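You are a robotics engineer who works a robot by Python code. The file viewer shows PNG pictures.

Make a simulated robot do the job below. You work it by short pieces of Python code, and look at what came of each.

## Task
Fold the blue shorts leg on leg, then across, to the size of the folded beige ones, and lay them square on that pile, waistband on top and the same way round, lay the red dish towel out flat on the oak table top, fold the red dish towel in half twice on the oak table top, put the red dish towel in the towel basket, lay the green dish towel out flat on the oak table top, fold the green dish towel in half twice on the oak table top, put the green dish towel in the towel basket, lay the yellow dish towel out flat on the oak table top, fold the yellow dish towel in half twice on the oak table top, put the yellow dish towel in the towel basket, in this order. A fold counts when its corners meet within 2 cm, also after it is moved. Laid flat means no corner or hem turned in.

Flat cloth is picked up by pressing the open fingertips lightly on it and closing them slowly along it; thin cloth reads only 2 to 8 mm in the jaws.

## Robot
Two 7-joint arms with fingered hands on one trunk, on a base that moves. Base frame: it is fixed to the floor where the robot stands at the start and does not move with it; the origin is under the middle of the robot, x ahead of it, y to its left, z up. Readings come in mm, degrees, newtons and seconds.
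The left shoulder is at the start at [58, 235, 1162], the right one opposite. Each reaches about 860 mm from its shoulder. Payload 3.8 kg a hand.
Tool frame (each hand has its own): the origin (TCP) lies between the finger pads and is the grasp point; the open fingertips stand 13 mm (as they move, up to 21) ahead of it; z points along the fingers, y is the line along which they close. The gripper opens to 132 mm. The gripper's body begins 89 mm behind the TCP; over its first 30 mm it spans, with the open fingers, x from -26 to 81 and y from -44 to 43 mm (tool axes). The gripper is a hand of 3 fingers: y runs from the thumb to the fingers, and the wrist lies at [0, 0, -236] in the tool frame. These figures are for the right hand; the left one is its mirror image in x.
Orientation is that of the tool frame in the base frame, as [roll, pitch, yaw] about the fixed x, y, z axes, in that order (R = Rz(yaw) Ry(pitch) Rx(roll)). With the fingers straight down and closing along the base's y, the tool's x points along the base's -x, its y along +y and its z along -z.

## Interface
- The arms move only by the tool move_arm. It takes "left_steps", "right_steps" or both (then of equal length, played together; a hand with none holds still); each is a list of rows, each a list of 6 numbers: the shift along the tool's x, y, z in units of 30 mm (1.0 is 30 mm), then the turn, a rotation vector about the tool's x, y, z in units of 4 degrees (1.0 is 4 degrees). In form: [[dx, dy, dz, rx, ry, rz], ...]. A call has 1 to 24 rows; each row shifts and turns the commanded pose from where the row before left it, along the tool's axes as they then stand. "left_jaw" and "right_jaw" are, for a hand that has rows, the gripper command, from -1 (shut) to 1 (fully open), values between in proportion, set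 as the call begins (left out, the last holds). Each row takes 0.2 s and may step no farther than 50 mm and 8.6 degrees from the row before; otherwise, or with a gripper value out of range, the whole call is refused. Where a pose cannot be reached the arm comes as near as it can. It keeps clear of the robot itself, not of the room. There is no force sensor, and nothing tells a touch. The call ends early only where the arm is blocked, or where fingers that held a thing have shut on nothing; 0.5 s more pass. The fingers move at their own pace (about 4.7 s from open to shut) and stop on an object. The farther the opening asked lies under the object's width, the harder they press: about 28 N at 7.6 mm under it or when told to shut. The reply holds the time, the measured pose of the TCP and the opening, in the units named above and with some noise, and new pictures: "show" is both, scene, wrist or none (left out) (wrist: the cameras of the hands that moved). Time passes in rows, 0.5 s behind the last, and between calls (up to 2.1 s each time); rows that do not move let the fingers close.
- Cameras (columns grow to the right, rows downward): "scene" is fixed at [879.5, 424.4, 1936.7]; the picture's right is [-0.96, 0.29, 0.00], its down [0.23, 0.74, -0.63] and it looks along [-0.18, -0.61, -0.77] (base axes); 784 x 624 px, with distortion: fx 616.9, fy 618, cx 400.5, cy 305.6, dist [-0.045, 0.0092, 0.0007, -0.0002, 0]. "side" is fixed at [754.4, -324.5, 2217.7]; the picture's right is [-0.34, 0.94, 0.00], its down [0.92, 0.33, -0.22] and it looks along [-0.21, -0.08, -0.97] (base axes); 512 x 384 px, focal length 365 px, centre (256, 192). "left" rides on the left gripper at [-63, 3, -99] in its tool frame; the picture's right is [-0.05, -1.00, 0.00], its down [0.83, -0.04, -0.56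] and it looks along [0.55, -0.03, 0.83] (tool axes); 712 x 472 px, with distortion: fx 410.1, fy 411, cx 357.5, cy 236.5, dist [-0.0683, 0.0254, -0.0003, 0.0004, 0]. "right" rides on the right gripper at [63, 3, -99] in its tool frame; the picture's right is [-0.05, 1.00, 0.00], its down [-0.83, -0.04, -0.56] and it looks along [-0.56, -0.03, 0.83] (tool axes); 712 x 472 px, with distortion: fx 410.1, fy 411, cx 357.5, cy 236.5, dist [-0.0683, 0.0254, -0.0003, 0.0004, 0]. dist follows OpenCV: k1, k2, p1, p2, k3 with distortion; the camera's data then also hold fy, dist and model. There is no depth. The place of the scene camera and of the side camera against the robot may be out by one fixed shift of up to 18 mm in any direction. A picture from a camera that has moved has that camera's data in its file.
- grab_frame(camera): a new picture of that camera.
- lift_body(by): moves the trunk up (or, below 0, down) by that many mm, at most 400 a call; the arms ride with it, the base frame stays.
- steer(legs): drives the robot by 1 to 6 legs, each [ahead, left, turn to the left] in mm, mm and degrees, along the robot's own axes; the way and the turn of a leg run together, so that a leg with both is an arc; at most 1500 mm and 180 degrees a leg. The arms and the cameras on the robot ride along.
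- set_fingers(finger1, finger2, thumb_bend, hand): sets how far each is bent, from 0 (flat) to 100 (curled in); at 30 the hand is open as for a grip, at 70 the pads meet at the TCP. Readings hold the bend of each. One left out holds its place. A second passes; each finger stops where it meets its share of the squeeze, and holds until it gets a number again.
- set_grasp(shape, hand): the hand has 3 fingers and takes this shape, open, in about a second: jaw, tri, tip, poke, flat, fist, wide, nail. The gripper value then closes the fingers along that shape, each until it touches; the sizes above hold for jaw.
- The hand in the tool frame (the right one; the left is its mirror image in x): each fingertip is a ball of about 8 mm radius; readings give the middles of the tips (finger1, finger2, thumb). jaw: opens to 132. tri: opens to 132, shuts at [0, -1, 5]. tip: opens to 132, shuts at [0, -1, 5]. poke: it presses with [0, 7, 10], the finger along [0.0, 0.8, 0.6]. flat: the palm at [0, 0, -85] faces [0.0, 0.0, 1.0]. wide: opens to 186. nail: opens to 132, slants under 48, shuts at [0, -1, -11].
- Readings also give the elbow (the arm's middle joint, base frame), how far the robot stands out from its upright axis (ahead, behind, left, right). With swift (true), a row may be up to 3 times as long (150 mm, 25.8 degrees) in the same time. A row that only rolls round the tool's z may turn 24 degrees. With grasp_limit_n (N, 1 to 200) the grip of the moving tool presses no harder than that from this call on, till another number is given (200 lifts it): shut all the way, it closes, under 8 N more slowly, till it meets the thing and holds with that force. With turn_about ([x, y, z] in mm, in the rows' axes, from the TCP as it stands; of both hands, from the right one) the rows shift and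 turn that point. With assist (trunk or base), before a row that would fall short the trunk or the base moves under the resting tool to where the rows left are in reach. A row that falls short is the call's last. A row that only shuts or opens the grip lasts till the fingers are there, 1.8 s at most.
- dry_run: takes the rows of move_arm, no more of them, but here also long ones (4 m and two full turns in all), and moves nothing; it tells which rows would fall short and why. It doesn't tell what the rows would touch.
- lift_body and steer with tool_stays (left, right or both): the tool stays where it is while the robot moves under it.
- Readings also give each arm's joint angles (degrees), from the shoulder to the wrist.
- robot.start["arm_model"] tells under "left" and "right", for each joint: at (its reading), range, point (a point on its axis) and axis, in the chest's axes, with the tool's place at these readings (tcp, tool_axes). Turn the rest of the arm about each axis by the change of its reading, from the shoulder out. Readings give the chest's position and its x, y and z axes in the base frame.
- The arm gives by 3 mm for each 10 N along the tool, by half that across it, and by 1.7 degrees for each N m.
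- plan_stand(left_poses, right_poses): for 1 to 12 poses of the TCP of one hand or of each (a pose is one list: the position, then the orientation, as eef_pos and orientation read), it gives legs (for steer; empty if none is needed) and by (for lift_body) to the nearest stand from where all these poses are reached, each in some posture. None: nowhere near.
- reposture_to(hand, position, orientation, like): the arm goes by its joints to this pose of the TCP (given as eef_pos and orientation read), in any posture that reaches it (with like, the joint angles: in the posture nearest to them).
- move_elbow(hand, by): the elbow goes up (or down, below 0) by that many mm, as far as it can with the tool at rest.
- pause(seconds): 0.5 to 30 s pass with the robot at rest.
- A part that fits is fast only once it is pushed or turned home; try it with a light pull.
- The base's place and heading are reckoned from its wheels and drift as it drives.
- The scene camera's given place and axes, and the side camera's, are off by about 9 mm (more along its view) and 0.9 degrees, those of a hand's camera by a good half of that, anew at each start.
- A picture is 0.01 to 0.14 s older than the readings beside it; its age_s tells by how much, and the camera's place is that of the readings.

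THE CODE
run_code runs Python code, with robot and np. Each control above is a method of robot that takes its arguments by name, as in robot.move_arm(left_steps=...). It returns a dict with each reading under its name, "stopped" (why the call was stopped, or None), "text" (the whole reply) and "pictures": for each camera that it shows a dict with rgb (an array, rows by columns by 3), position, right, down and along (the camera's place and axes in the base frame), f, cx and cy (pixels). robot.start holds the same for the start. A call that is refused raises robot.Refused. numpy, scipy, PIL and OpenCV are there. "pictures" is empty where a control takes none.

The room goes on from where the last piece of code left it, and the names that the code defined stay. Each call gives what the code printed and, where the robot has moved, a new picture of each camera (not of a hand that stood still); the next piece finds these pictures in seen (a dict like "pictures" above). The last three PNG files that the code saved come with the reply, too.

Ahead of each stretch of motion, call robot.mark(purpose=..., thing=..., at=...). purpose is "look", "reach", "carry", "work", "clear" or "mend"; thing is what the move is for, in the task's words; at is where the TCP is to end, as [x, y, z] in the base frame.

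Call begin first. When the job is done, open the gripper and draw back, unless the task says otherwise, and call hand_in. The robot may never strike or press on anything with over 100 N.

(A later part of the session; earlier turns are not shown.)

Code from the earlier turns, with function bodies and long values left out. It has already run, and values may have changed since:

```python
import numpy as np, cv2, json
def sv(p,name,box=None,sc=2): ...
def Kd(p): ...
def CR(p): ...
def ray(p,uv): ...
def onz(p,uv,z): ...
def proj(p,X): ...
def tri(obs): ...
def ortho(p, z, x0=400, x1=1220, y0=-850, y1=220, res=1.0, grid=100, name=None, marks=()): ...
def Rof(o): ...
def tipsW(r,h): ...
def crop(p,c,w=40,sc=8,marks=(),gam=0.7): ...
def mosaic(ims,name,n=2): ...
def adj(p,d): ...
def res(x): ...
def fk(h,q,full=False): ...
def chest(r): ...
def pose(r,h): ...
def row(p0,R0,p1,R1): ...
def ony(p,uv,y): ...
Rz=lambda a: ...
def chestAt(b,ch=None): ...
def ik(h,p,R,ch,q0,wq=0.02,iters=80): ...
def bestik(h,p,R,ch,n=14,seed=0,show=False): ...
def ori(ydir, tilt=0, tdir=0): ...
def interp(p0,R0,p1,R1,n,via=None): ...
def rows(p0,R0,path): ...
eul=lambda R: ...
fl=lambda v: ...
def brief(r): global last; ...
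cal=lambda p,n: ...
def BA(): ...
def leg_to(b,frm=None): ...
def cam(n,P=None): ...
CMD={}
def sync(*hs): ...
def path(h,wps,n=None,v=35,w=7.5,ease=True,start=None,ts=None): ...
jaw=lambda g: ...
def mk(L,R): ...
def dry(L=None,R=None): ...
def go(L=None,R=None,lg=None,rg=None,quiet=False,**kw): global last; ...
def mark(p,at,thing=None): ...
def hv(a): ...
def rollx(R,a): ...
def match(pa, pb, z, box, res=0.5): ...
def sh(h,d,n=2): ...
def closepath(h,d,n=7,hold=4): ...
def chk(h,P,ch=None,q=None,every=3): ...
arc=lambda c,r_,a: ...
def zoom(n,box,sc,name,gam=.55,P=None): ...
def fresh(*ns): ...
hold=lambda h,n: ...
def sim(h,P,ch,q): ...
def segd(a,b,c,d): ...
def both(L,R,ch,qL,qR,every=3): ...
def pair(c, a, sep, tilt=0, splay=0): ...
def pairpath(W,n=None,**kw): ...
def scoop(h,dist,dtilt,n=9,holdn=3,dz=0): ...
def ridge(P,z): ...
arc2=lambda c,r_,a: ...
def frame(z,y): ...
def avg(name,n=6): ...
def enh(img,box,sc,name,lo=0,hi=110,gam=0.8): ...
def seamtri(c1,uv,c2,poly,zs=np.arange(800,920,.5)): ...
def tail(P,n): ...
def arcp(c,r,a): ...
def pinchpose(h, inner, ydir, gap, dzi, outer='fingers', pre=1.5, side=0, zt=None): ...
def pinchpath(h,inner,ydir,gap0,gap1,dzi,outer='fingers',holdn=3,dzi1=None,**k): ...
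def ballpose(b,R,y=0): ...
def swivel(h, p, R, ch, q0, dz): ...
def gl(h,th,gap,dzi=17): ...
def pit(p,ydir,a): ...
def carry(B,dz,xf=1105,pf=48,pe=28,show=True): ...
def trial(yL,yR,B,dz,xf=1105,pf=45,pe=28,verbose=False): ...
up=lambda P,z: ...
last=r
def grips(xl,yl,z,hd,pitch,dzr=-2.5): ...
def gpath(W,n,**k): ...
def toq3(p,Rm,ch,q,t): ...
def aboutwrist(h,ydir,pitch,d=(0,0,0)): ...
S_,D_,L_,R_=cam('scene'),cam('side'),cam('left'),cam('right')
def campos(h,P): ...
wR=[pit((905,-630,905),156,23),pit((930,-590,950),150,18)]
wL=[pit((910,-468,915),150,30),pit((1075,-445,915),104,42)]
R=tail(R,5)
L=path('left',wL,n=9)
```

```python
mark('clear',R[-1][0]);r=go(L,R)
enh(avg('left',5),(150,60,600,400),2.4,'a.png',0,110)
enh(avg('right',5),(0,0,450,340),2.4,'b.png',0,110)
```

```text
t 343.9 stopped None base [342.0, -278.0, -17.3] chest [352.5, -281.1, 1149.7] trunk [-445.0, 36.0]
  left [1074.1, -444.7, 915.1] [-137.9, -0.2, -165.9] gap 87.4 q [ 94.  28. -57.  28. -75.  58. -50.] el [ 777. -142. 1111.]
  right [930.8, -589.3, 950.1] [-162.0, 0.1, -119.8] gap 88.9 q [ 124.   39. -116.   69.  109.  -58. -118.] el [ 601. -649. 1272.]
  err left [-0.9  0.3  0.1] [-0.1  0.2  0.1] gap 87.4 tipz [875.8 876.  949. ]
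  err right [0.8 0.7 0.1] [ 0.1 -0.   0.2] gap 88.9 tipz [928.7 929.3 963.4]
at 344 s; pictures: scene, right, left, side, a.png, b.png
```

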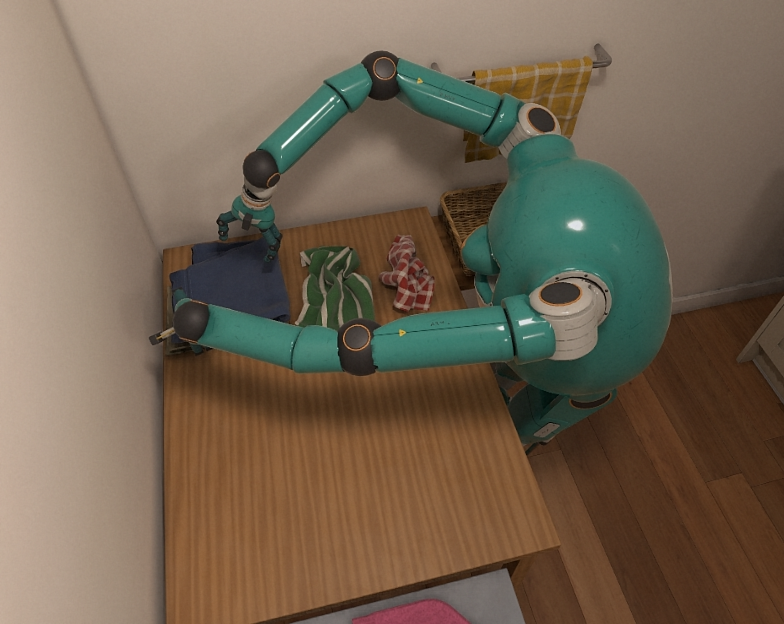

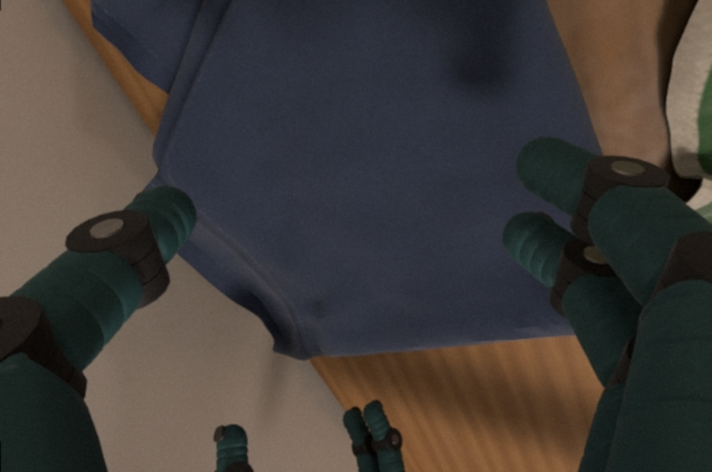

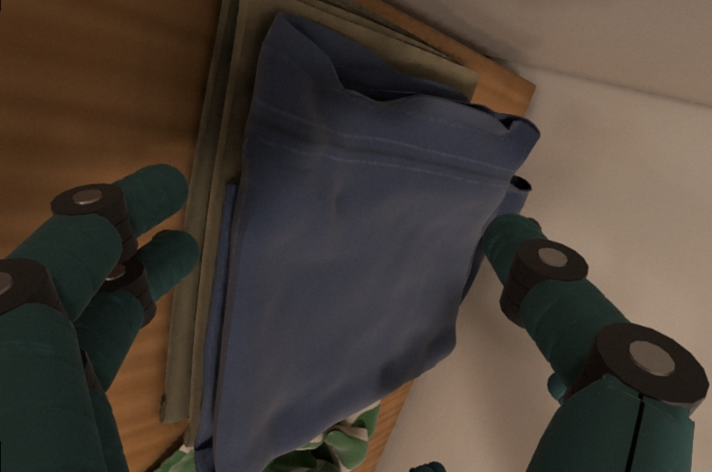

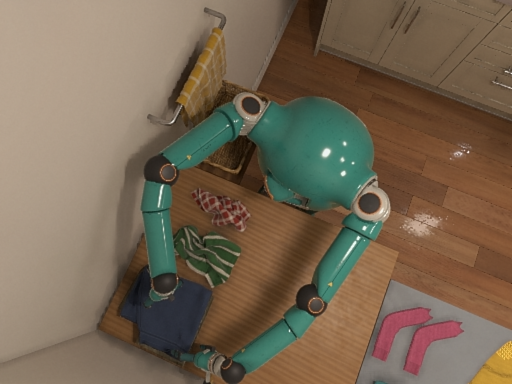

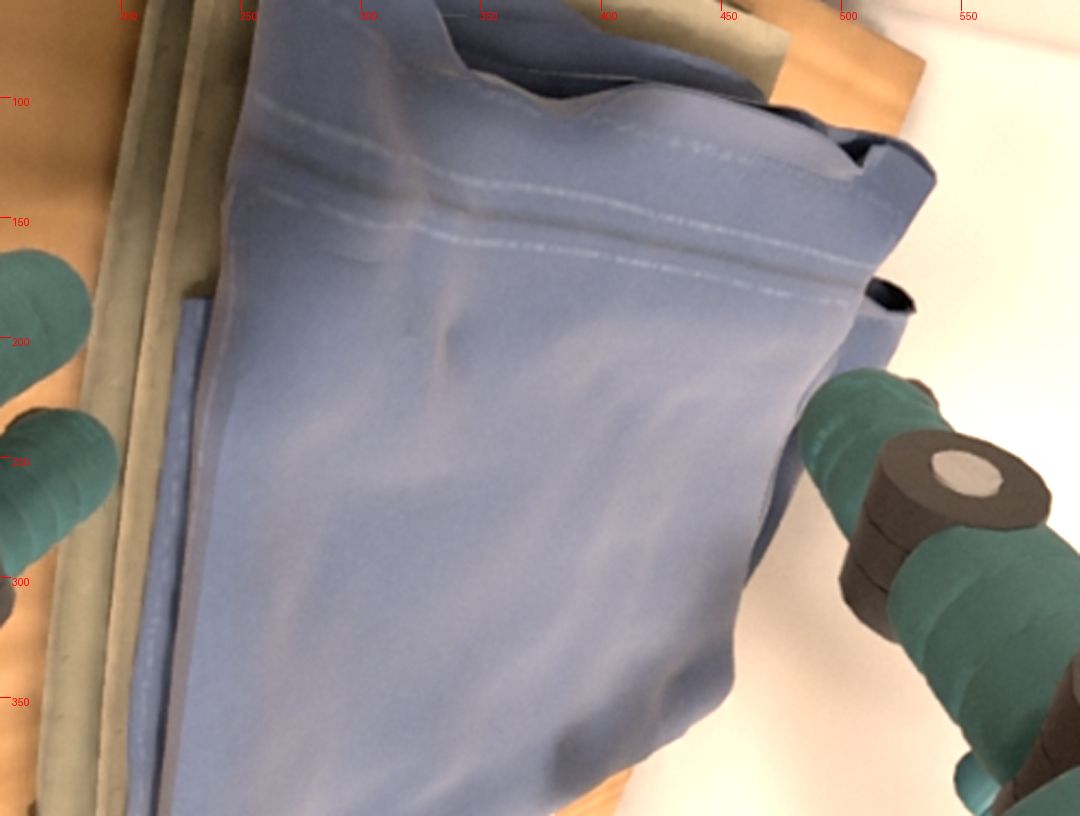

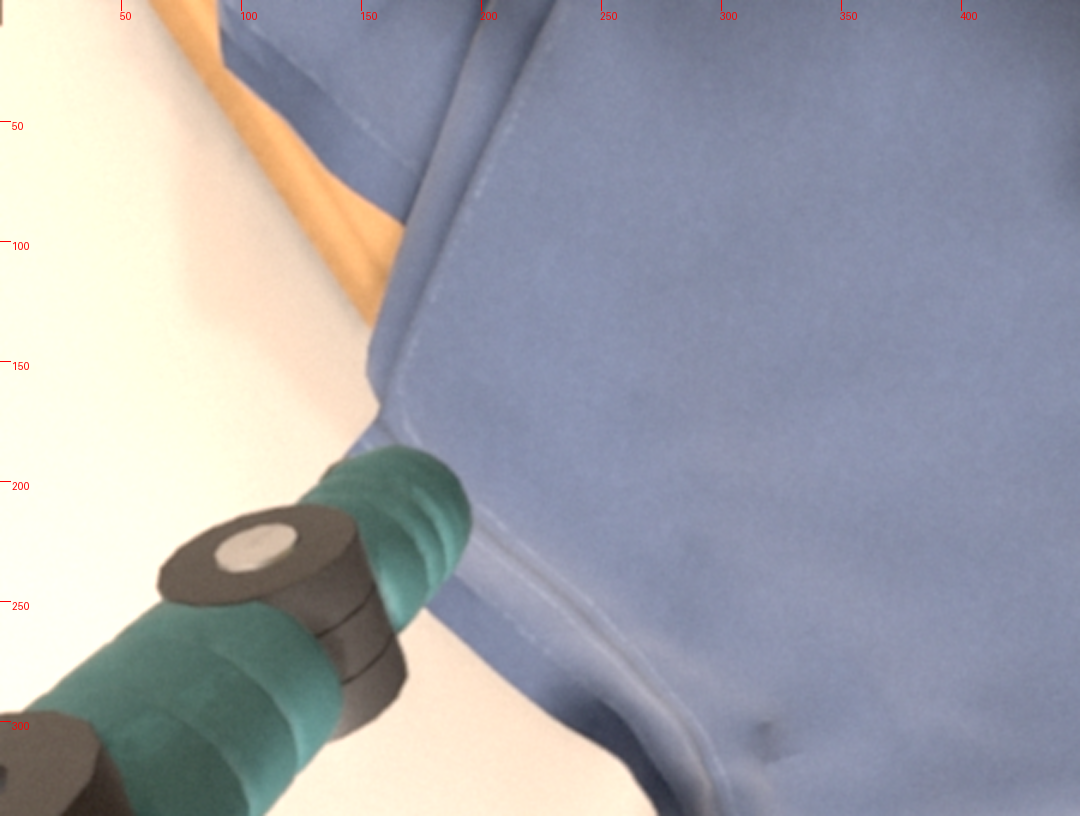

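```python
enh(avg('left',8),(260,0,560,220),3.8,'a.png',0,90)
enh(avg('left',8),(420,60,560,210),7,'b.png',0,80,0.7)
S_,D_,L_,R_=cam('scene'),cam('side'),cam('left'),cam('right')
print(L_['position'])
for uv in[(280,12),(340,40),(400,72),(440,82),(458,90),(468,100)]: print(uv,onz(L_,uv,828).round(),onz(L_,uv,835).round())
print('beige corner',onz(L_,(478,73),822).round())
for z in(850,865,880,890): print(z,onz(L_,(538,134),z).round(),onz(S_,(169.3,273.5),z).round(),onz(D_,(139.5,343),z).round())
for z in(830,840,850,860): print(z,onz(L_,(530,188),z).round())
```

```text
[1124.9 -363.8  990.2]
(280, 12) [1134. -470.  828.] [1133. -465.  835.]
(340, 40) [1129. -505.  828.] [1129. -499.  835.]
(400, 72) [1122. -554.  828.] [1122. -546.  835.]
(440, 82) [1122. -595.  828.] [1122. -585.  835.]
(458, 90) [1120. -618.  828.] [1120. -607.  835.]
(468, 100) [1115. -635.  828.] [1115. -623.  835.]
beige corner [1134. -646.  822.]
850 [1102. -726.  850.] [1119. -650.  850.] [1120. -619.  850.]
865 [1104. -687.  865.] [1116. -635.  865.] [1116. -615.  865.]
880 [1107. -648.  880.] [1113. -620.  880.] [1112. -612.  880.]
890 [1108. -622.  890.] [1110. -610.  890.] [1110. -610.  890.]
830 [1040. -815.  830.]
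840 [1045. -786.  840.]
850 [1051. -758.  850.]
860 [1056. -730.  860.]
at 344 s; pictures: a.png, b.png
```

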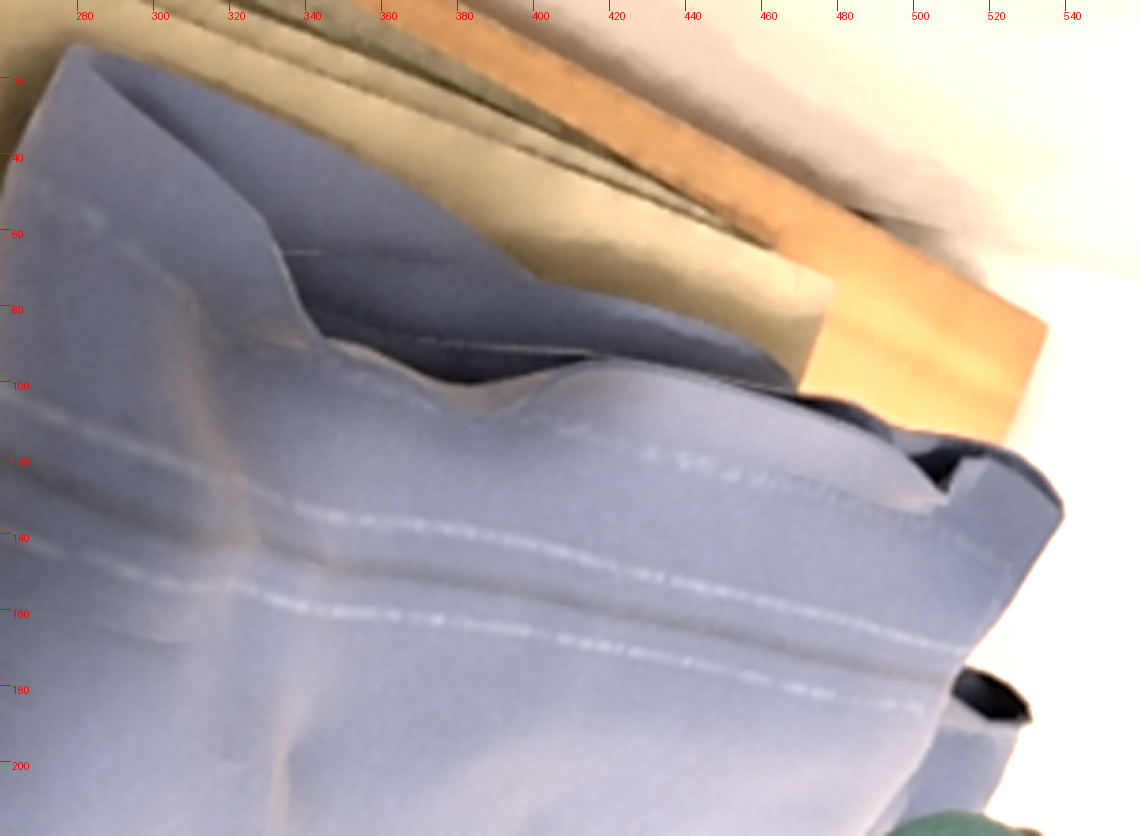

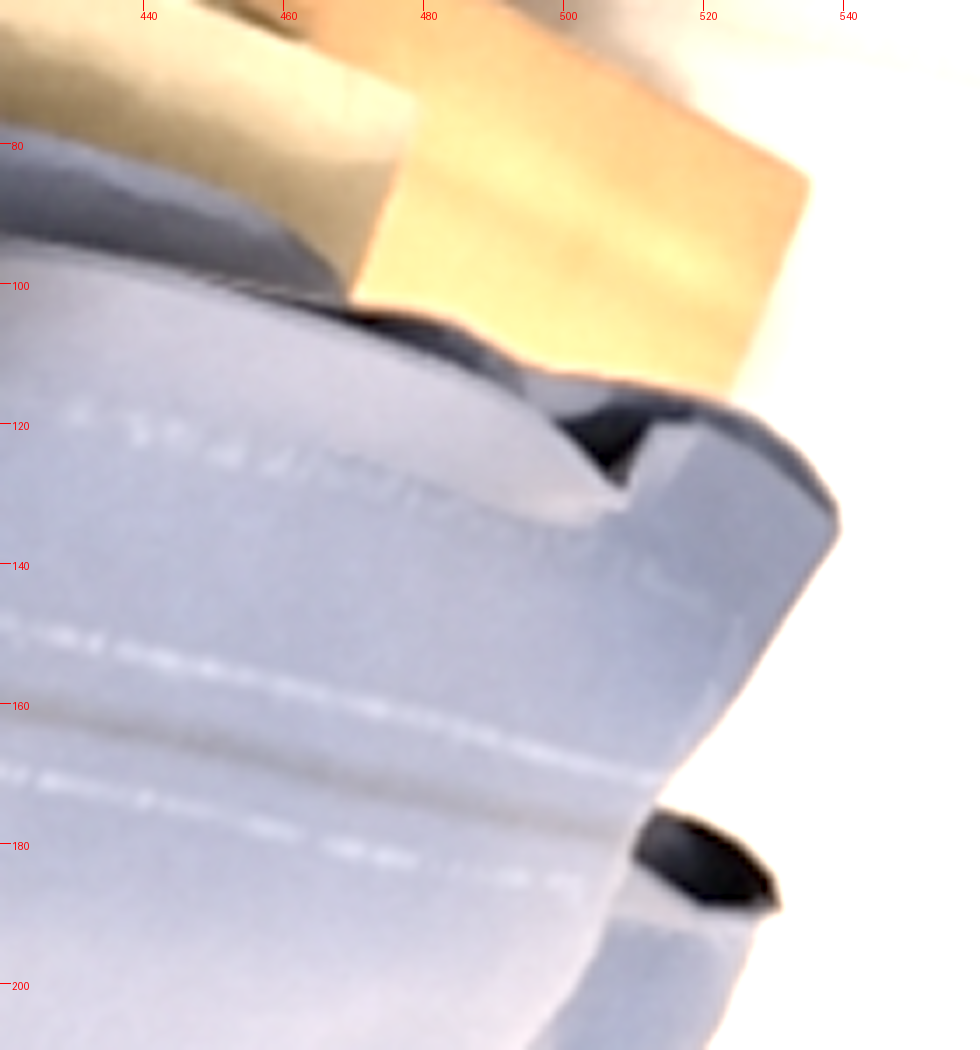

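```python
A_sc=avg('scene',8);A_sd=avg('side',8);A_r=avg('right',6)
enh(A_sc,(160,232,250,300),11,'a.png',10,130)
enh(A_sd,(112,285,182,355),13,'b.png',10,150)
S_,D_,L_,R_=cam('scene'),cam('side'),cam('left'),cam('right')
print('band seam outer',tri([(S_,(186,268.5)),(L_,(511,177)),(R_,(158,171))]))
print('leg under waist',tri([(S_,(191,264)),(D_,(136,322.5))]))
print('hem corner',tri([(S_,(190.5,248)),(L_,(530,188))]),tri([(S_,(192,246)),(L_,(527,191))]))
```

```text
band seam outer (array([1075.2, -631.6,  876.4]), [2.274618659597945, 3.6094126275723575, 2.108428216264785])
leg under waist (array([1063.2, -656.1,  859.3]), [2.895040514944499, 2.8950405149438474])
hem corner (array([1061.6, -698.6,  871. ]), [0.339612393046664, 0.33961239304656443]) (array([1057.4, -707.9,  866.9]), [0.6468710490530606, 0.6468710490529774])
at 344 s; pictures: a.png, b.png
```

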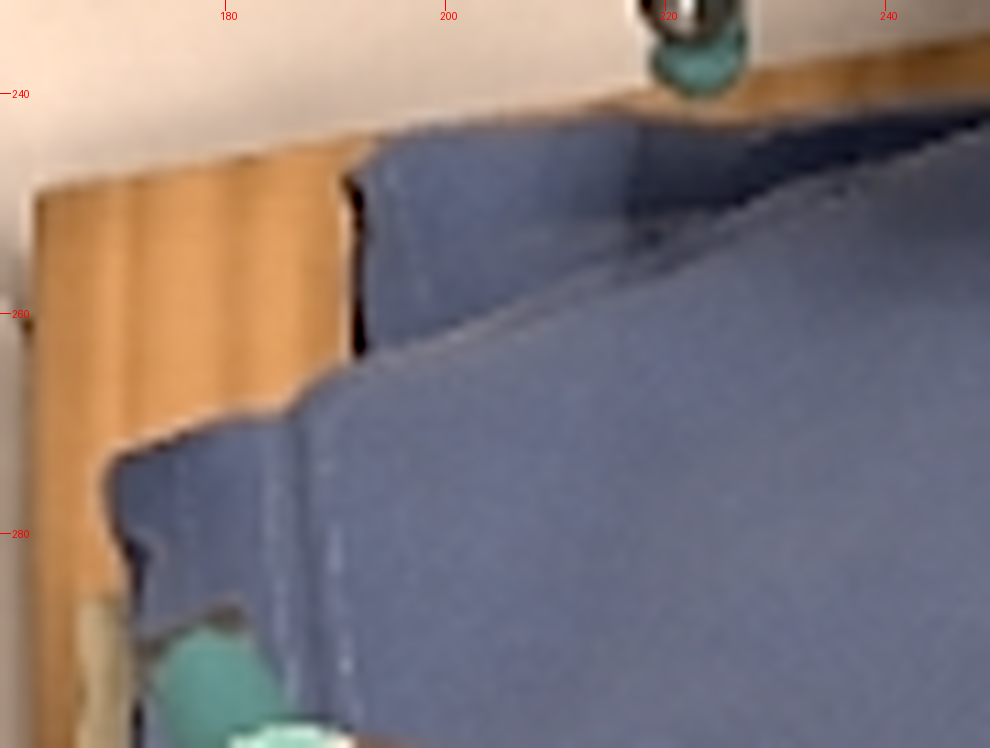

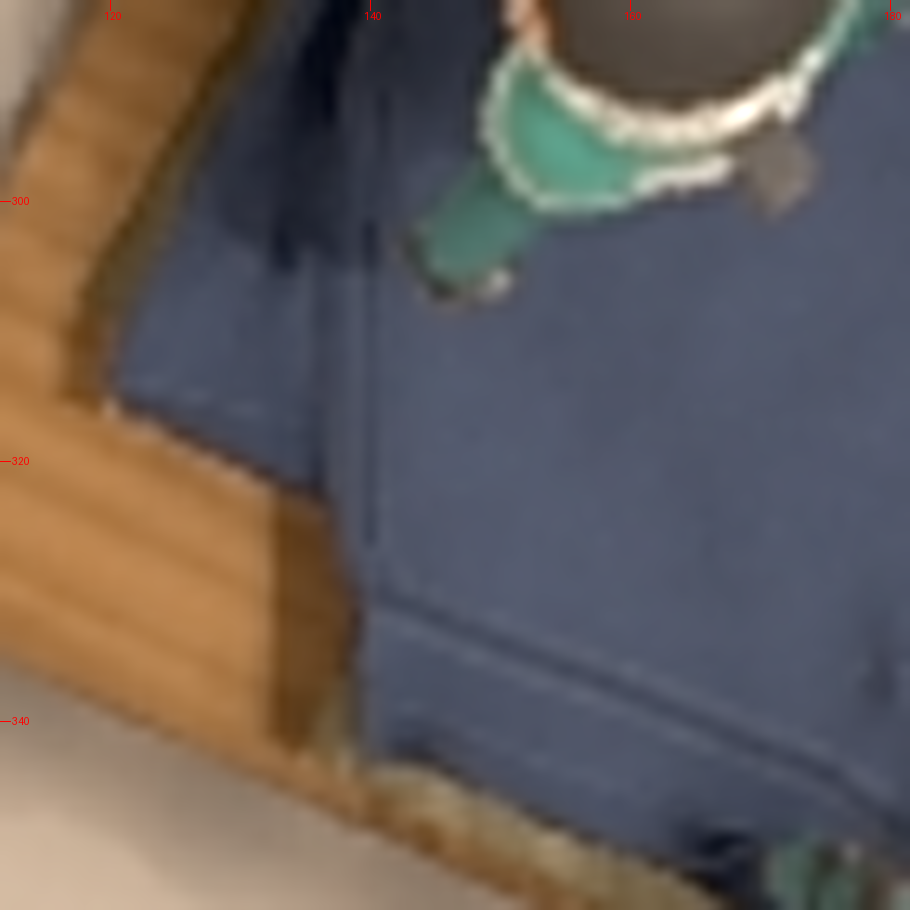

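```python
# finger joint places in the tool frame, from earlier right-camera pictures
def toolray(uv):
    R_=cam('right');p,Rm=pose(last,'right');return Rm.T@(R_['position']-p),Rm.T@ray(R_,uv)[0]
def onx(uv,x):
    o,v=toolray(uv);return (o+v*(x-o[0])/v[0]).round()
print('gap14 DIP',onx((465,162),22),'PIP',onx((597,235),23),'thumb DIP',onx((250,221),10),'PIP',onx((98,296),11))
print('gap88 DIP',onx((627,168),22),'thumb DIP',onx((107,229),10))
q0=np.array(last['right_joint angles'])
for B in((342,-235,20),(342,-235,30),(342,-200,25),(342,-260,12)):
    ch=chestAt(B);print(B,(ch[0]+ch[1]@fk('right',q0,True)[2][1]).round())
    for p,yd,t in(((1075,-722,885),238,8),((985,-715,830),250,0),((985,-715,830),235,0),((1060,-715,830),250,0)):
        P=path('right',[(p,ori(yd,t,-30))],start=(np.array([B[0],B[1],0])+Rz(B[2])@np.array([655,-122,950.]),Rz(B[2]+17.3)@CMD['right'][1]),n=14)
        o=sim('right',P,ch,q0);print('   ',p,yd,round(o[-1][0]),o[-1][1].round(),o[-1][2].round(),'min elbow y',round(min(a[2][1] for a in o)))
```

```text
gap14 DIP [ 22.  27. -13.] PIP [ 23.  41. -44.] thumb DIP [ 10. -22. -15.] PIP [ 11. -44. -42.]
gap88 DIP [ 22.  60. -18.] thumb DIP [ 10. -56. -17.]
(342, -235, 20) [ 474. -436. 1167.]
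    (1075, -722, 885) 238 117 [ 119.   89. -146.   80.   80.  -30. -172.] [ 705. -646. 1252.] min elbow y -646
    (985, -715, 830) 250 126 [ 116.   95. -146.   93.   67.  -27. -172.] [ 680. -674. 1242.] min elbow y -674
    (985, -715, 830) 235 108 [ 117.   95. -146.   90.   82.  -34. -172.] [ 682. -671. 1245.] min elbow y -679
    (1060, -715, 830) 250 138 [ 111.   86. -146.   82.   70.  -17. -172.] [ 716. -641. 1232.] min elbow y -641
(342, -235, 30) [ 506. -410. 1167.]
    (1075, -722, 885) 238 120 [ 120.  105. -146.   83.   75.  -35. -172.] [ 714. -647. 1240.] min elbow y -647
    (985, -715, 830) 250 13 [ -66.  133.   -0.   55.    2.   50. -100.] [ 754. -584. 1230.] min elbow y -666
    (985, -715, 830) 235 13 [-66. 133.  -0.  55.   2.  50. -85.] [ 754. -584. 1230.] min elbow y -668
    (1060, -715, 830) 250 133 [ 106.  101. -146.   83.   64.  -16. -172.] [ 730. -637. 1227.] min elbow y -637
(342, -200, 25) [ 491. -388. 1167.]
    (1075, -722, 885) 238 125 [ 117.   98. -146.   79.   75.  -29. -172.] [ 705. -619. 1242.] min elbow y -619
    (985, -715, 830) 250 128 [ 109.  104. -146.   90.   59.  -20. -172.] [ 679. -645. 1230.] min elbow y -645
    (985, -715, 830) 235 117 [ 114.  104. -146.   89.   77.  -32. -172.] [ 679. -643. 1236.] min elbow y -643
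    (1060, -715, 830) 250 141 [ 105.   95. -146.   79.   62.  -10. -172.] [ 719. -612. 1223.] min elbow y -612
(342, -260, 12) [ 444. -477. 1167.]
    (1075, -722, 885) 238 114 [ 120.   74. -146.   78.   86.  -28. -172.] [ 699. -656. 1257.] min elbow y -669
    (985, -715, 830) 250 121 [ 119.   81. -146.   92.   73.  -25. -172.] [ 677. -686. 1252.] min elbow y -691
    (985, -715, 830) 235 103 [ 118.   80. -146.   88.   88.  -31. -172.] [ 680. -683. 1252.] min elbow y -704
    (1060, -715, 830) 250 136 [ 114.   73. -146.   80.   75.  -18. -172.] [ 707. -655. 1235.] min elbow y -667
at 344 s; pictures: none, as the robot has not moved
```

```python
ch=chest(last);b0=np.array(last['robot x, y, heading'])
B=np.array((342,-175,18.))
PR=(np.array([1035,-665,960.]),ori(110,24,0))
PL=(np.array([b0[0],b0[1],0])+Rz(b0[2])@np.array([520,230,1000.]),ori(165+b0[2],10,b0[2]))
R=path('right',[PR],n=11);L=path('left',[pit((1040,-400,975),112,36),PL],n=11)
qL,qR=both(L,R,ch,np.array(last['left_joint angles']),np.array(last['right_joint angles']),2)
for t in np.linspace(0,1,6)[1:]:
    c2=chestAt(b0+(B-b0)*t);qR,e,el=ik('right',*PR,c2,qR);print(round(e),qR.round(),el.round())
W=[(np.array([1015,-738,880.]),ori(105,15,0)),(np.array([1015,-738,828.]),ori(105,15,0)),(np.array([1015,-710,828.]),ori(105,15,0)),(np.array([1090,-710,828.]),ori(95,28,0)),(np.array([1090,-625,835.]),ori(95,25,0)),(np.array([1135,-625,835.]),ori(95,32,0))]
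st=PR
for w in W:
    o=sim('right',path('right',[w],start=st,n=5),c2,qR);qR=o[-1][1];st=w;print(w[0],round(o[-1][0]),qR.round(),o[-1][2].round(),o[-1][3].round())
```

```text
0 L 0 [1069. -437.  929.] [ 93.  33. -59.  38. -78.  57. -42.] R 0 [ 935. -594.  950.] [ 124.   39. -116.   68.  109.  -58. -117.] elR [ 602. -650. 1269.] d 307
2 L 0 [1042. -403.  974.] [ 95.  46. -64.  62. -84.  59. -18.] R 0 [ 956. -609.  952.] [ 121.   39. -115.   60.  112.  -58. -116.] elR [ 606. -651. 1255.] d 298
4 L 0 [1011. -361.  986.] [ 98.  54. -68.  76. -89.  64.   2.] R 0 [ 977. -624.  954.] [ 118.   37. -113.   52.  115.  -58. -115.] elR [ 612. -649. 1239.] d 318
6 L 0 [ 976. -313.  994.] [100.  60. -71.  87. -90.  72.  19.] R 0 [ 998. -639.  956.] [ 115.   34. -110.   41.  119.  -59. -115.] elR [ 620. -640. 1220.] d 359
8 L 0 [ 938. -258.  999.] [102.  67. -72.  97. -89.  79.  32.] R 0 [1019. -654.  958.] [ 112.   29. -107.   25.  122.  -62. -117.] elR [ 632. -618. 1192.] d 411
9 L 0 [ 918. -229. 1000.] [102.  70. -73. 102. -88.  83.  38.] R 3 [1030. -661.  960.] [ 109.   23. -105.   11.  124.  -64. -121.] elR [ 640. -592. 1170.] d 423
10 L 0 [ 907. -213. 1000.] [102.  72. -73. 104. -87.  85.  40.] R 6 [1035. -665.  960.] [ 109.   23. -104.   11.  124.  -63. -119.] elR [ 640. -594. 1169.] d 434
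10 [ 106.   29. -103.    2.  126.  -70. -126.] [ 672. -568. 1159.]
24 [ 103.   39. -103.    2.  127.  -74. -130.] [ 697. -560. 1161.]
35 [ 100.   49. -102.    2.  129.  -77. -133.] [ 720. -552. 1161.]
44 [  96.   59. -100.    2.  131.  -80. -138.] [ 740. -542. 1161.]
48 [  90.   70.  -98.    2.  134.  -82. -142.] [ 756. -531. 1159.]
[1015. -738.  880.] 12 [  76.   71.  -96.    2.  139.  -76. -142.] [ 737. -559. 1115.] [ 969. -748. 1109.]
[1015. -738.  828.] 8 [  70.   69.  -93.    2.  141.  -70. -142.] [ 733. -557. 1086.] [ 964. -745. 1056.]
[1015. -710.  828.] 19 [  72.   67.  -95.    2.  141.  -72. -140.] [ 740. -546. 1086.] [ 978. -725. 1056.]
[1090. -710.  828.] 3 [  71.   65.  -90.    2.  145.  -56. -133.] [ 742. -539. 1078.] [ 982. -712. 1037.]
[1090. -625.  835.] 26 [  79.   59.  -97.    2.  140.  -63. -124.] [ 762. -500. 1086.] [1024. -640. 1051.]
[1135. -625.  835.] 12 [  78.   58.  -95.    2.  143.  -52. -125.] [ 762. -496. 1079.] [1025. -632. 1037.]
at 344 s; pictures: none, as the robot has not moved
```

```python
RAIL=np.array([441,-712,1197.])
def wally(x): return -776-0.0525*(x-442)
def clear(h,q,ch):
    pp,RR,ps,ax=fk(h,q,True);P=ch[0]+ps@ch[1].T
    rail=min(segd(P[1],P[3],RAIL,RAIL+[-400,20,0]),segd(P[3],P[5],RAIL,RAIL+[-400,20,0]),segd(P[1],P[3],RAIL,RAIL+[0,-64,0]))-48-8
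    wall=min(P[3][1]-wally(P[3][0])-48,P[5][1]-wally(P[5][0])-42)
    return round(rail),round(P[3][1]-wally(P[3][0])-48),round(P[5][1]-wally(P[5][0])-42)
PR=(np.array([1020,-660,950.]),ori(110,26,0))
W=[(np.array([1015,-738,880.]),ori(105,18,0)),(np.array([1015,-738,828.]),ori(105,18,0)),(np.array([1015,-710,828.]),ori(105,18,0)),(np.array([1090,-710,828.]),ori(95,30,0)),(np.array([1090,-625,835.]),ori(95,30,0)),(np.array([1135,-625,835.]),ori(95,36,0))]
qs=sim('right',path('right',[PR],n=8),ch,np.array(last['right_joint angles']))[-1][1];print(qs.round())
for B in((342,-230,0),(342,-230,10),(342,-230,20),(342,-260,10),(342,-260,20),(342,-278,15),(342,-278,30),(342,-200,5)):
    B=np.array(B,float);q=qs;out=[]
    for t in np.linspace(0,1,6)[1:]:
        c2=chestAt(b0+(B-b0)*t);q,e,el=ik('right',*PR,c2,q);out.append((e,q,clear('right',q,c2)))
    st=PR
    for w in W:
        o=sim('right',path('right',[w],start=st,n=3),c2,q);q=o[-1][1];st=w;out.append((o[-1][0],q,clear('right',q,c2)))
    print(B,'e',round(max(o[0] for o in out)),'q4',[round(o[1][3]) for o in out[4:]],'clear',np.min([o[2] for o in out],0))
```

```text
[ 112.   35. -109.   36.  121.  -53. -107.]
[ 342. -230.    0.] e 11 q4 [65, 34, 27, 38, 11, 2, 11] clear [76 63 22]
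[ 342. -230.   10.] e 0 q4 [77, 53, 49, 56, 39, 57, 43] clear [73 48 22]
[ 342. -230.   20.] e 0 q4 [85, 62, 60, 65, 53, 68, 58] clear [72 38 22]
[ 342. -260.   10.] e 0 q4 [80, 59, 56, 62, 46, 60, 48] clear [69 26 22]
[ 342. -260.   20.] e 0 q4 [88, 69, 66, 71, 59, 72, 62] clear [68 13 22]
[ 342. -278.   15.] e 0 q4 [87, 68, 65, 70, 57, 68, 58] clear [66  7 22]
[ 342. -278.   30.] e 0 q4 [96, 76, 74, 79, 69, 81, 73] clear [66 -9 22]
[ 342. -200.    5.] e 17 q4 [67, 35, 28, 40, 11, 2, 9] clear [79 70 22]
at 344 s; pictures: none, as the robot has not moved
```

```python
R=path('right',[PR],n=11);L=path('left',[pit((1040,-400,975),112,36),PL],n=11)
mark('mend',[1015,-738,828])
if dry(L,R):
    r=go(L,R,lg=70)
    r=robot.set_fingers(hand='right',finger1=0,finger2=0,thumb_bend=72);brief(r);print(r['right_fingertips'],r['right_bend'])
    print(clear('right',np.array(r['right_joint angles']),chest(r)))
```

```text
every row is in reach
t 346.6 stopped None base [342.1, -278.0, -17.3] chest [352.1, -281.2, 1150.2] trunk [-445.0, 36.0]
  left [905.5, -212.7, 1000.5] [-170.4, 2.6, -122.0] gap 69.4 q [103.  72. -74. 104. -87.  85.  40.] el [ 749.   74. 1225.]
  right [1020.8, -660.1, 950.7] [-170.6, 24.2, -157.8] gap 88.9 q [ 111.   34. -108.   34.  121.  -54. -108.] el [ 621. -644. 1199.]
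  err left [-1.4  0.3  0.5] [0.1 0.  0.1] gap 69.4 tipz [ 988.6  987.8 1003.5]
  err right [ 0.8 -0.1  0.7] [0.  0.1 0.2] gap 88.9 tipz [933.1 943.4 955.8]
t 347.9 stopped None base [342.0, -278.0, -17.3] chest [352.2, -281.1, 1150.1] trunk [-445.0, 36.0]
  left [906.3, -213.0, 1000.1] [-170.3, 2.6, -122.0] gap 69.4 q [103.  72. -74. 104. -87.  85.  40.] el [ 749.   74. 1225.]
  right [1020.6, -659.9, 950.2] [-170.6, 24.1, -157.7] gap 86.2 q [ 111.   34. -108.   34.  121.  -54. -108.] el [ 621. -644. 1198.]
[[12.7, 94.8, -7.0], [-12.5, 95.3, -7.4], [-0.6, -5.5, 1.9]] [10.0, 10.0, 73.0]
(78, 94, 98)
at 348 s; pictures: scene, right, left, side
```

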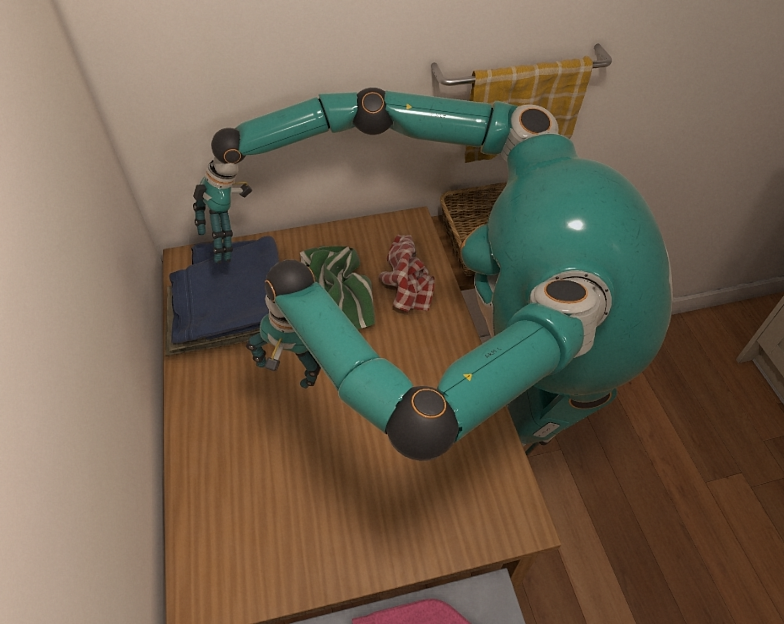

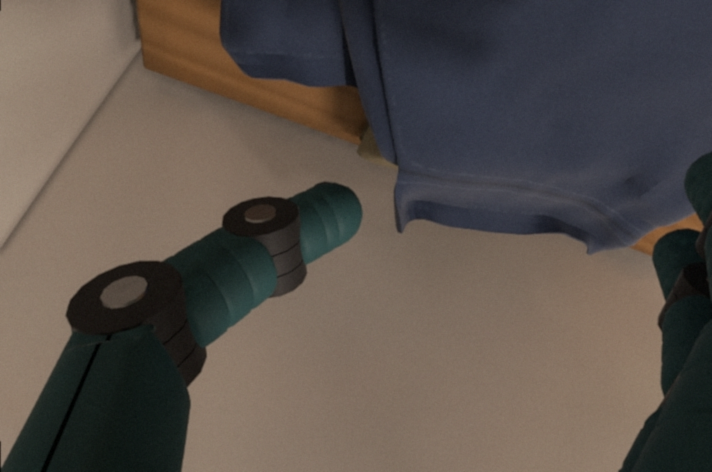

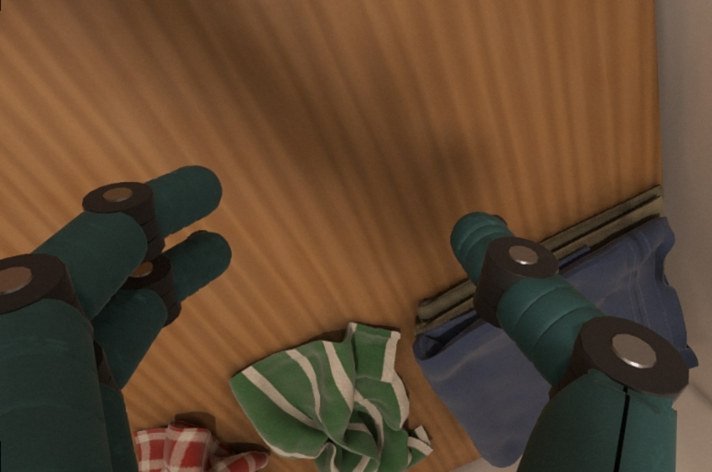

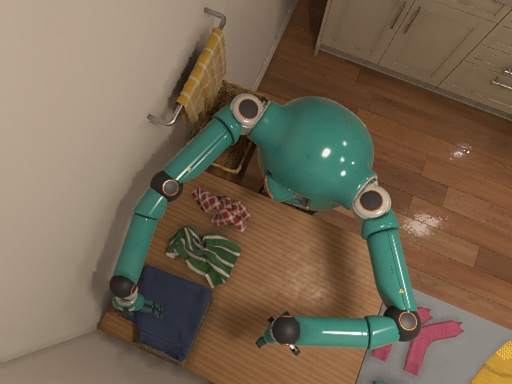

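```python
r=robot.set_grasp(shape='poke',hand='right');brief(r);print(r['right_fingertips'],r['right_bend'])
```

```text
t 349.5 stopped None base [342.0, -278.0, -17.3] chest [352.2, -281.0, 1150.1] trunk [-445.0, 36.0]
  left [906.3, -213.0, 1000.0] [-170.3, 2.6, -122.0] gap 69.4 q [103.  72. -74. 104. -87.  85.  40.] el [ 749.   74. 1225.]
  right [1020.7, -659.8, 950.0] [-170.6, 24.1, -157.7] gap 0.0 q [ 111.   34. -108.   34.  121.  -54. -108.] el [ 621. -644. 1198.]
[[12.1, 13.0, -18.1], [-10.9, 14.3, -17.8], [-0.5, 27.7, -12.6]] [74.0, 74.0, 100.0]
at 349 s; pictures: scene, right, side
```

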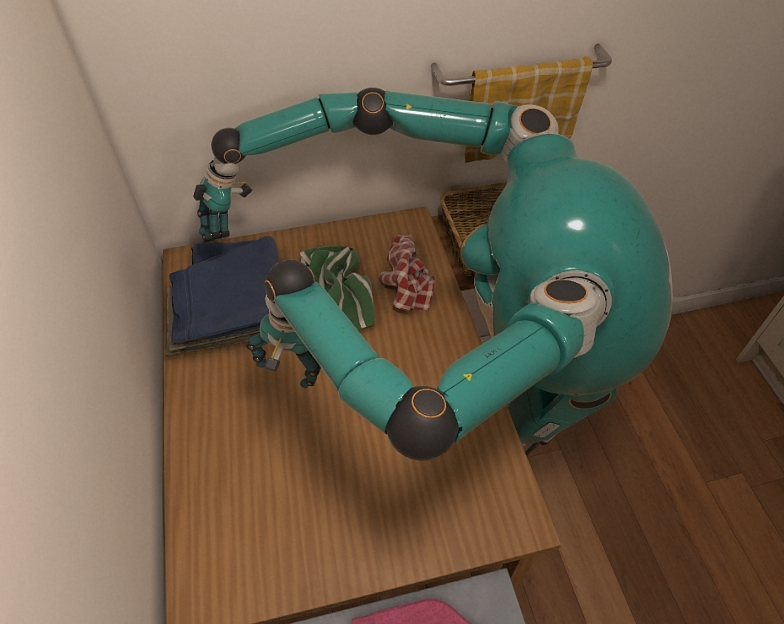

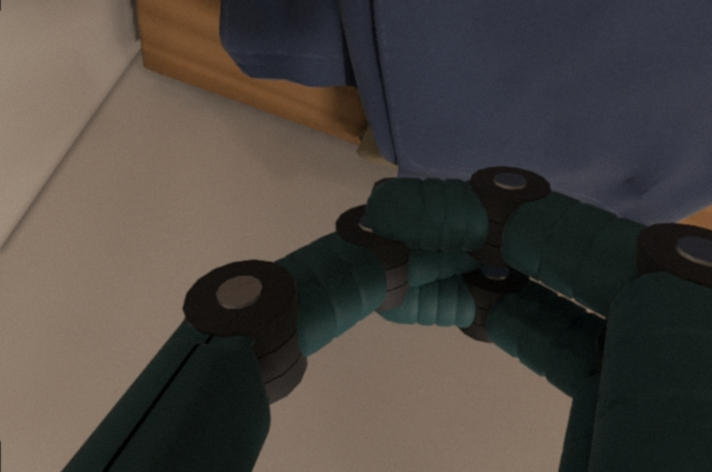

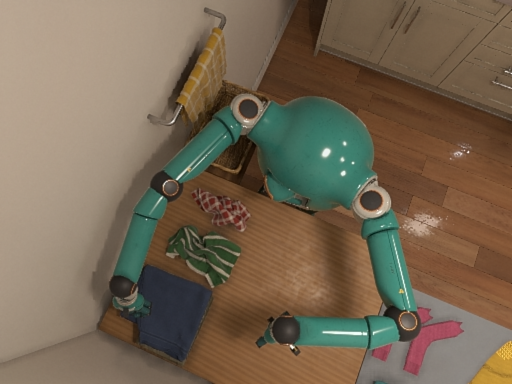

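```python
r=robot.grab_frame(camera='right');seen['right']=r['pictures']['right'];print(r['text'][:1500])
zoom('right',(0,0,712,472),1.3,'a.png')
```

```text
taken
at 349 s; pictures: a.png
```

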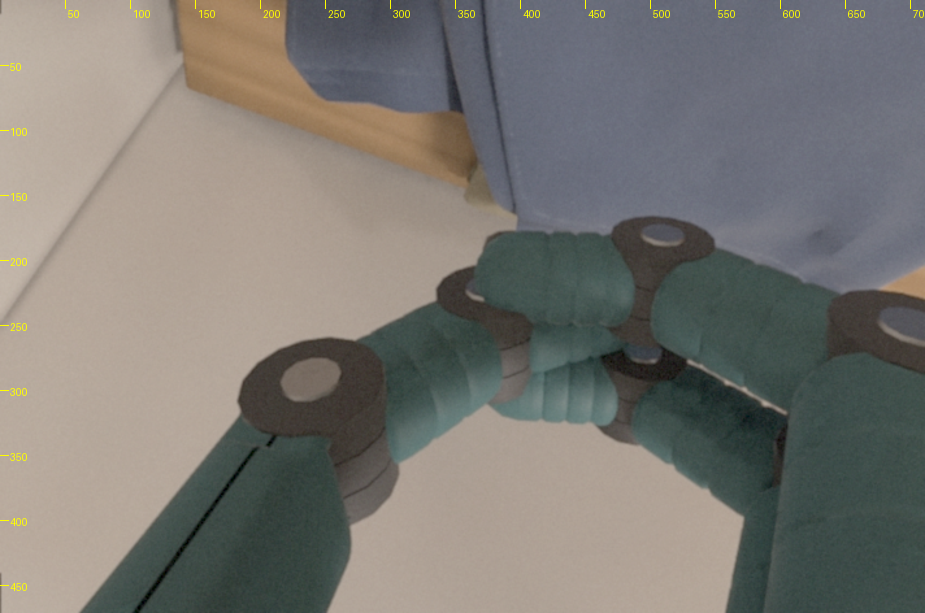

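```python
S_,D_,R_=cam('scene'),cam('side'),cam('right')
def curve_tri(camA,ptsA,camB,ptsB):
    # intersect the rays through ptsA with the polyline ptsB seen by camB
    ptsB=np.array(ptsB,float);t=np.linspace(0,len(ptsB)-1,200);PB=np.c_[np.interp(t,np.arange(len(ptsB)),ptsB[:,0]),np.interp(t,np.arange(len(ptsB)),ptsB[:,1])]
    for a in ptsA:
        o=[tri([(camA,a),(camB,tuple(b))]) for b in PB];i=int(np.argmin([x[1][0] for x in o]));print(a,o[i][0].round(),round(o[i][1][0],1))
curve_tri(S_,[(196,243.5),(205,242.5),(214,241.3),(220,242.3),(226,243),(235,242),(243,241.5)],D_,[(120,315),(122,309.5),(126,301.5),(131,293),(135,287)])
print(R_['position'])
curve_tri(R_,[(224,50),(221,30),(222,3)],S_,[(191,248),(196,243.5),(205,242.5),(214,241.3),(220,242.3)])
print('waist part outer edge')
curve_tri(R_,[(339,3),(350,60),(362,105),(380,150),(396,165)],D_,[(135.5,295),(135.5,310),(136,322),(138.5,330),(139,336)])
```

```text
(196, 243.5) [1049. -718.  863.] 0.1
(205, 242.5) [1028. -719.  860.] 0.1
(214, 241.3) [1006. -718.  859.] 0.1
(220, 242.3) [ 994. -718.  852.] 0.1
(226, 243) [ 980. -718.  846.] 0.1
(235, 242) [ 958. -713.  848.] 0.1
(243, 241.5) [ 946. -711.  848.] 6.8
[ 927.2 -674.2 1011.6]
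(224, 50) [1065. -727.  844.] 0.5
(221, 30) [1046. -725.  857.] 0.0
(222, 3) [1034. -725.  855.] 0.0
waist part outer edge
(339, 3) [1031. -680.  833.] 0.0
(350, 60) [1067. -667.  818.] 0.2
(362, 105) [1058. -657.  860.] 0.3
(380, 150) [1023. -653.  918.] 0.0
(396, 165) [ 990. -656.  953.] 0.0
at 349 s; pictures: none, as the robot has not moved
```

```python
def tippose(b,R,off=(0,-6,2)): return (np.array(b,float)-R@np.array(off,float),R)
def comb(ln0=38,ln1=46,yd=40):
    return [tippose((990,-738,885),ori(yd,ln0,-3)),tippose((990,-738,831),ori(yd,ln0,-3)),tippose((1015,-705,831),ori(yd,ln0+1,-3)),tippose((1082,-700,831),ori(yd,ln1,-3))]
W=comb();PR=CMD['right'];ch=chest(last);qs=np.array(last['right_joint angles'])
for w in W: print(w[0].round(),[(w[0]+w[1]@np.array(v)).round() for v in([12,100,-12],[-12,100,-12],[0,-44,-42],[63,3,-99],[0,0,-236])])
for B in((342,-230,0),(342,-230,6),(342,-210,5),(342,-210,10),(342,-190,10),(342,-190,16),(342,-170,20)):
    B=np.array(B,float);q=qs;out=[]
    for t in np.linspace(0,1,6)[1:]:
        c2=chestAt(b0+(B-b0)*t);q,e,el=ik('right',*PR,c2,q);out.append((e,q,clear('right',q,c2)))
    st=PR
    for w in W:
        o=sim('right',path('right',[w],start=st,n=6),c2,q);q=o[-1][1];st=w;out.append((o[-1][0],q,clear('right',q,c2)))
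    print(B,'e',round(max(o[0] for o in out)),'q4',[round(o[1][3]) for o in out[4:]],'clear',np.min([o[2] for o in out],0),q.round())
```

```text
[ 992. -734.  889.] [array([1040., -659.,  939.]), array([1052., -678.,  949.]), array([ 940., -761.,  903.]), array([ 902., -681.,  942.]), array([ 847., -726., 1075.])]
[ 992. -734.  835.] [array([1040., -659.,  885.]), array([1052., -678.,  895.]), array([ 940., -761.,  849.]), array([ 902., -681.,  888.]), array([ 847., -726., 1021.])]
[1017. -701.  835.] [array([1064., -626.,  886.]), array([1076., -645.,  896.]), array([ 964., -728.,  848.]), array([ 926., -648.,  887.]), array([ 869., -693., 1019.])]
[1084. -696.  836.] [array([1124., -621.,  891.]), array([1135., -639.,  902.]), array([1030., -723.,  842.]), array([ 987., -643.,  875.]), array([ 914., -687.,  999.])]
[ 342. -230.    0.] e 0 q4 [65, 75, 72, 70, 52] clear [68 27 29] [  95.   61. -119.   52.  119.  -10.  -34.]
[ 342. -230.    6.] e 0 q4 [73, 81, 77, 76, 61] clear [74 19 29] [  97.   70. -126.   61.  105.   -5.  -16.]
[ 342. -210.    5.] e 0 q4 [69, 77, 73, 72, 56] clear [77 36 29] [  92.   70. -117.   56.  123.   -9.  -39.]
[ 342. -210.   10.] e 0 q4 [74, 80, 77, 76, 62] clear [76 32 29] [  92.   78. -120.   62.  117.   -5.  -31.]
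[ 342. -190.   10.] e 0 q4 [71, 77, 73, 73, 58] clear [79 50 29] [  86.   79. -113.   58.  133.   -8.  -51.]
[ 342. -190.   16.] e 0 q4 [76, 80, 77, 77, 64] clear [78 51 29] [  82.   88. -112.   64.  138.   -5.  -56.]
[ 342. -170.   20.] e 0 q4 [75, 77, 75, 76, 63] clear [80 63 29] [  69.   94. -101.   63.  162.   -7.  -81.]
at 349 s; pictures: none, as the robot has not moved
```

```python
for B in((342,-200,0),(335,-185,0),(342,-180,3),(342,-160,6),(320,-200,3)):
    B=np.array(B,float);q=qs;out=[]
    for t in np.linspace(0,1,6)[1:]:
        c2=chestAt(b0+(B-b0)*t);q,e,el=ik('right',*PR,c2,q);out.append((e,q,clear('right',q,c2)))
    st=PR
    for w in W:
        o=sim('right',path('right',[w],start=st,n=6),c2,q);q=o[-1][1];st=w;out.append((o[-1][0],q,clear('right',q,c2)))
    print(B,'e',round(max(o[0] for o in out)),'q4',[round(o[1][3]) for o in out],'q6',[round(o[1][5]) for o in out[4:]],'clear',np.min([o[2] for o in out],0),q.round())
```

```text
[ 342. -200.    0.] e 0 q4 [44, 50, 54, 58, 61, 70, 66, 65, 45] q6 [-47, -19, -14, -12, -14] clear [78 47 29] [  90.   62. -110.   45.  131.  -14.  -52.]
[ 335. -185.    0.] e 0 q4 [43, 47, 51, 53, 55, 65, 61, 60, 37] q6 [-49, -22, -18, -15, -19] clear [82 62 29] [  86.   59. -104.   37.  138.  -19.  -63.]
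[ 342. -180.    3.] e 0 q4 [45, 51, 56, 59, 61, 69, 65, 65, 46] q6 [-47, -20, -16, -13, -15] clear [82 61 29] [  86.   67. -107.   46.  137.  -15.  -60.]
[ 342. -160.    6.] e 0 q4 [46, 52, 57, 60, 61, 67, 63, 64, 45] q6 [-47, -21, -17, -14, -16] clear [84 77 29] [  82.   72. -104.   45.  145.  -16.  -69.]
[ 320. -200.    3.] e 0 q4 [43, 48, 51, 54, 56, 66, 62, 61, 39] q6 [-48, -21, -16, -14, -18] clear [78 54 29] [  86.   61. -106.   39.  136.  -18.  -59.]
at 349 s; pictures: none, as the robot has not moved
```

```python
r=robot.steer(legs=[leg_to((335,-182,0))],tool_stays='right');last=r;sync();brief(r)
r=robot.set_fingers(hand='right',finger1=0,finger2=0,thumb_bend=72);brief(r);print(r['right_fingertips'],r['right_bend'])
```

```text
t 353.1 stopped None base [331.4, -177.7, -0.9] chest [345.5, -182.2, 1149.2] trunk [-444.0, 37.0]
  left [855.5, 43.4, 1000.1] [-170.3, 2.6, -105.2] gap 69.4 q [103.  72. -74. 104. -87.  85.  40.] el [ 622.  272. 1224.]
  right [1015.9, -665.6, 950.7] [-170.6, 24.5, -158.2] gap 0.0 q [ 109.   70. -113.   54.  122.  -48. -112.] el [ 622. -632. 1227.]
t 354.4 stopped None base [331.4, -177.7, -0.9] chest [345.4, -182.1, 1149.2] trunk [-444.0, 37.0]
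  left [855.4, 43.4, 1000.1] [-170.3, 2.6, -105.2] gap 69.4 q [103.  72. -74. 104. -87.  85.  40.] el [ 622.  272. 1224.]
  right [1016.0, -665.4, 950.9] [-170.6, 24.5, -158.2] gap 0.0 q [ 109.   70. -113.   54.  122.  -48. -112.] el [ 622. -632. 1227.]
[[11.5, 18.0, -18.6], [-12.6, 17.9, -19.2], [-0.1, 18.5, -17.4]] [72.0, 72.0, 93.0]
at 354 s; pictures: scene, right, left, side
```

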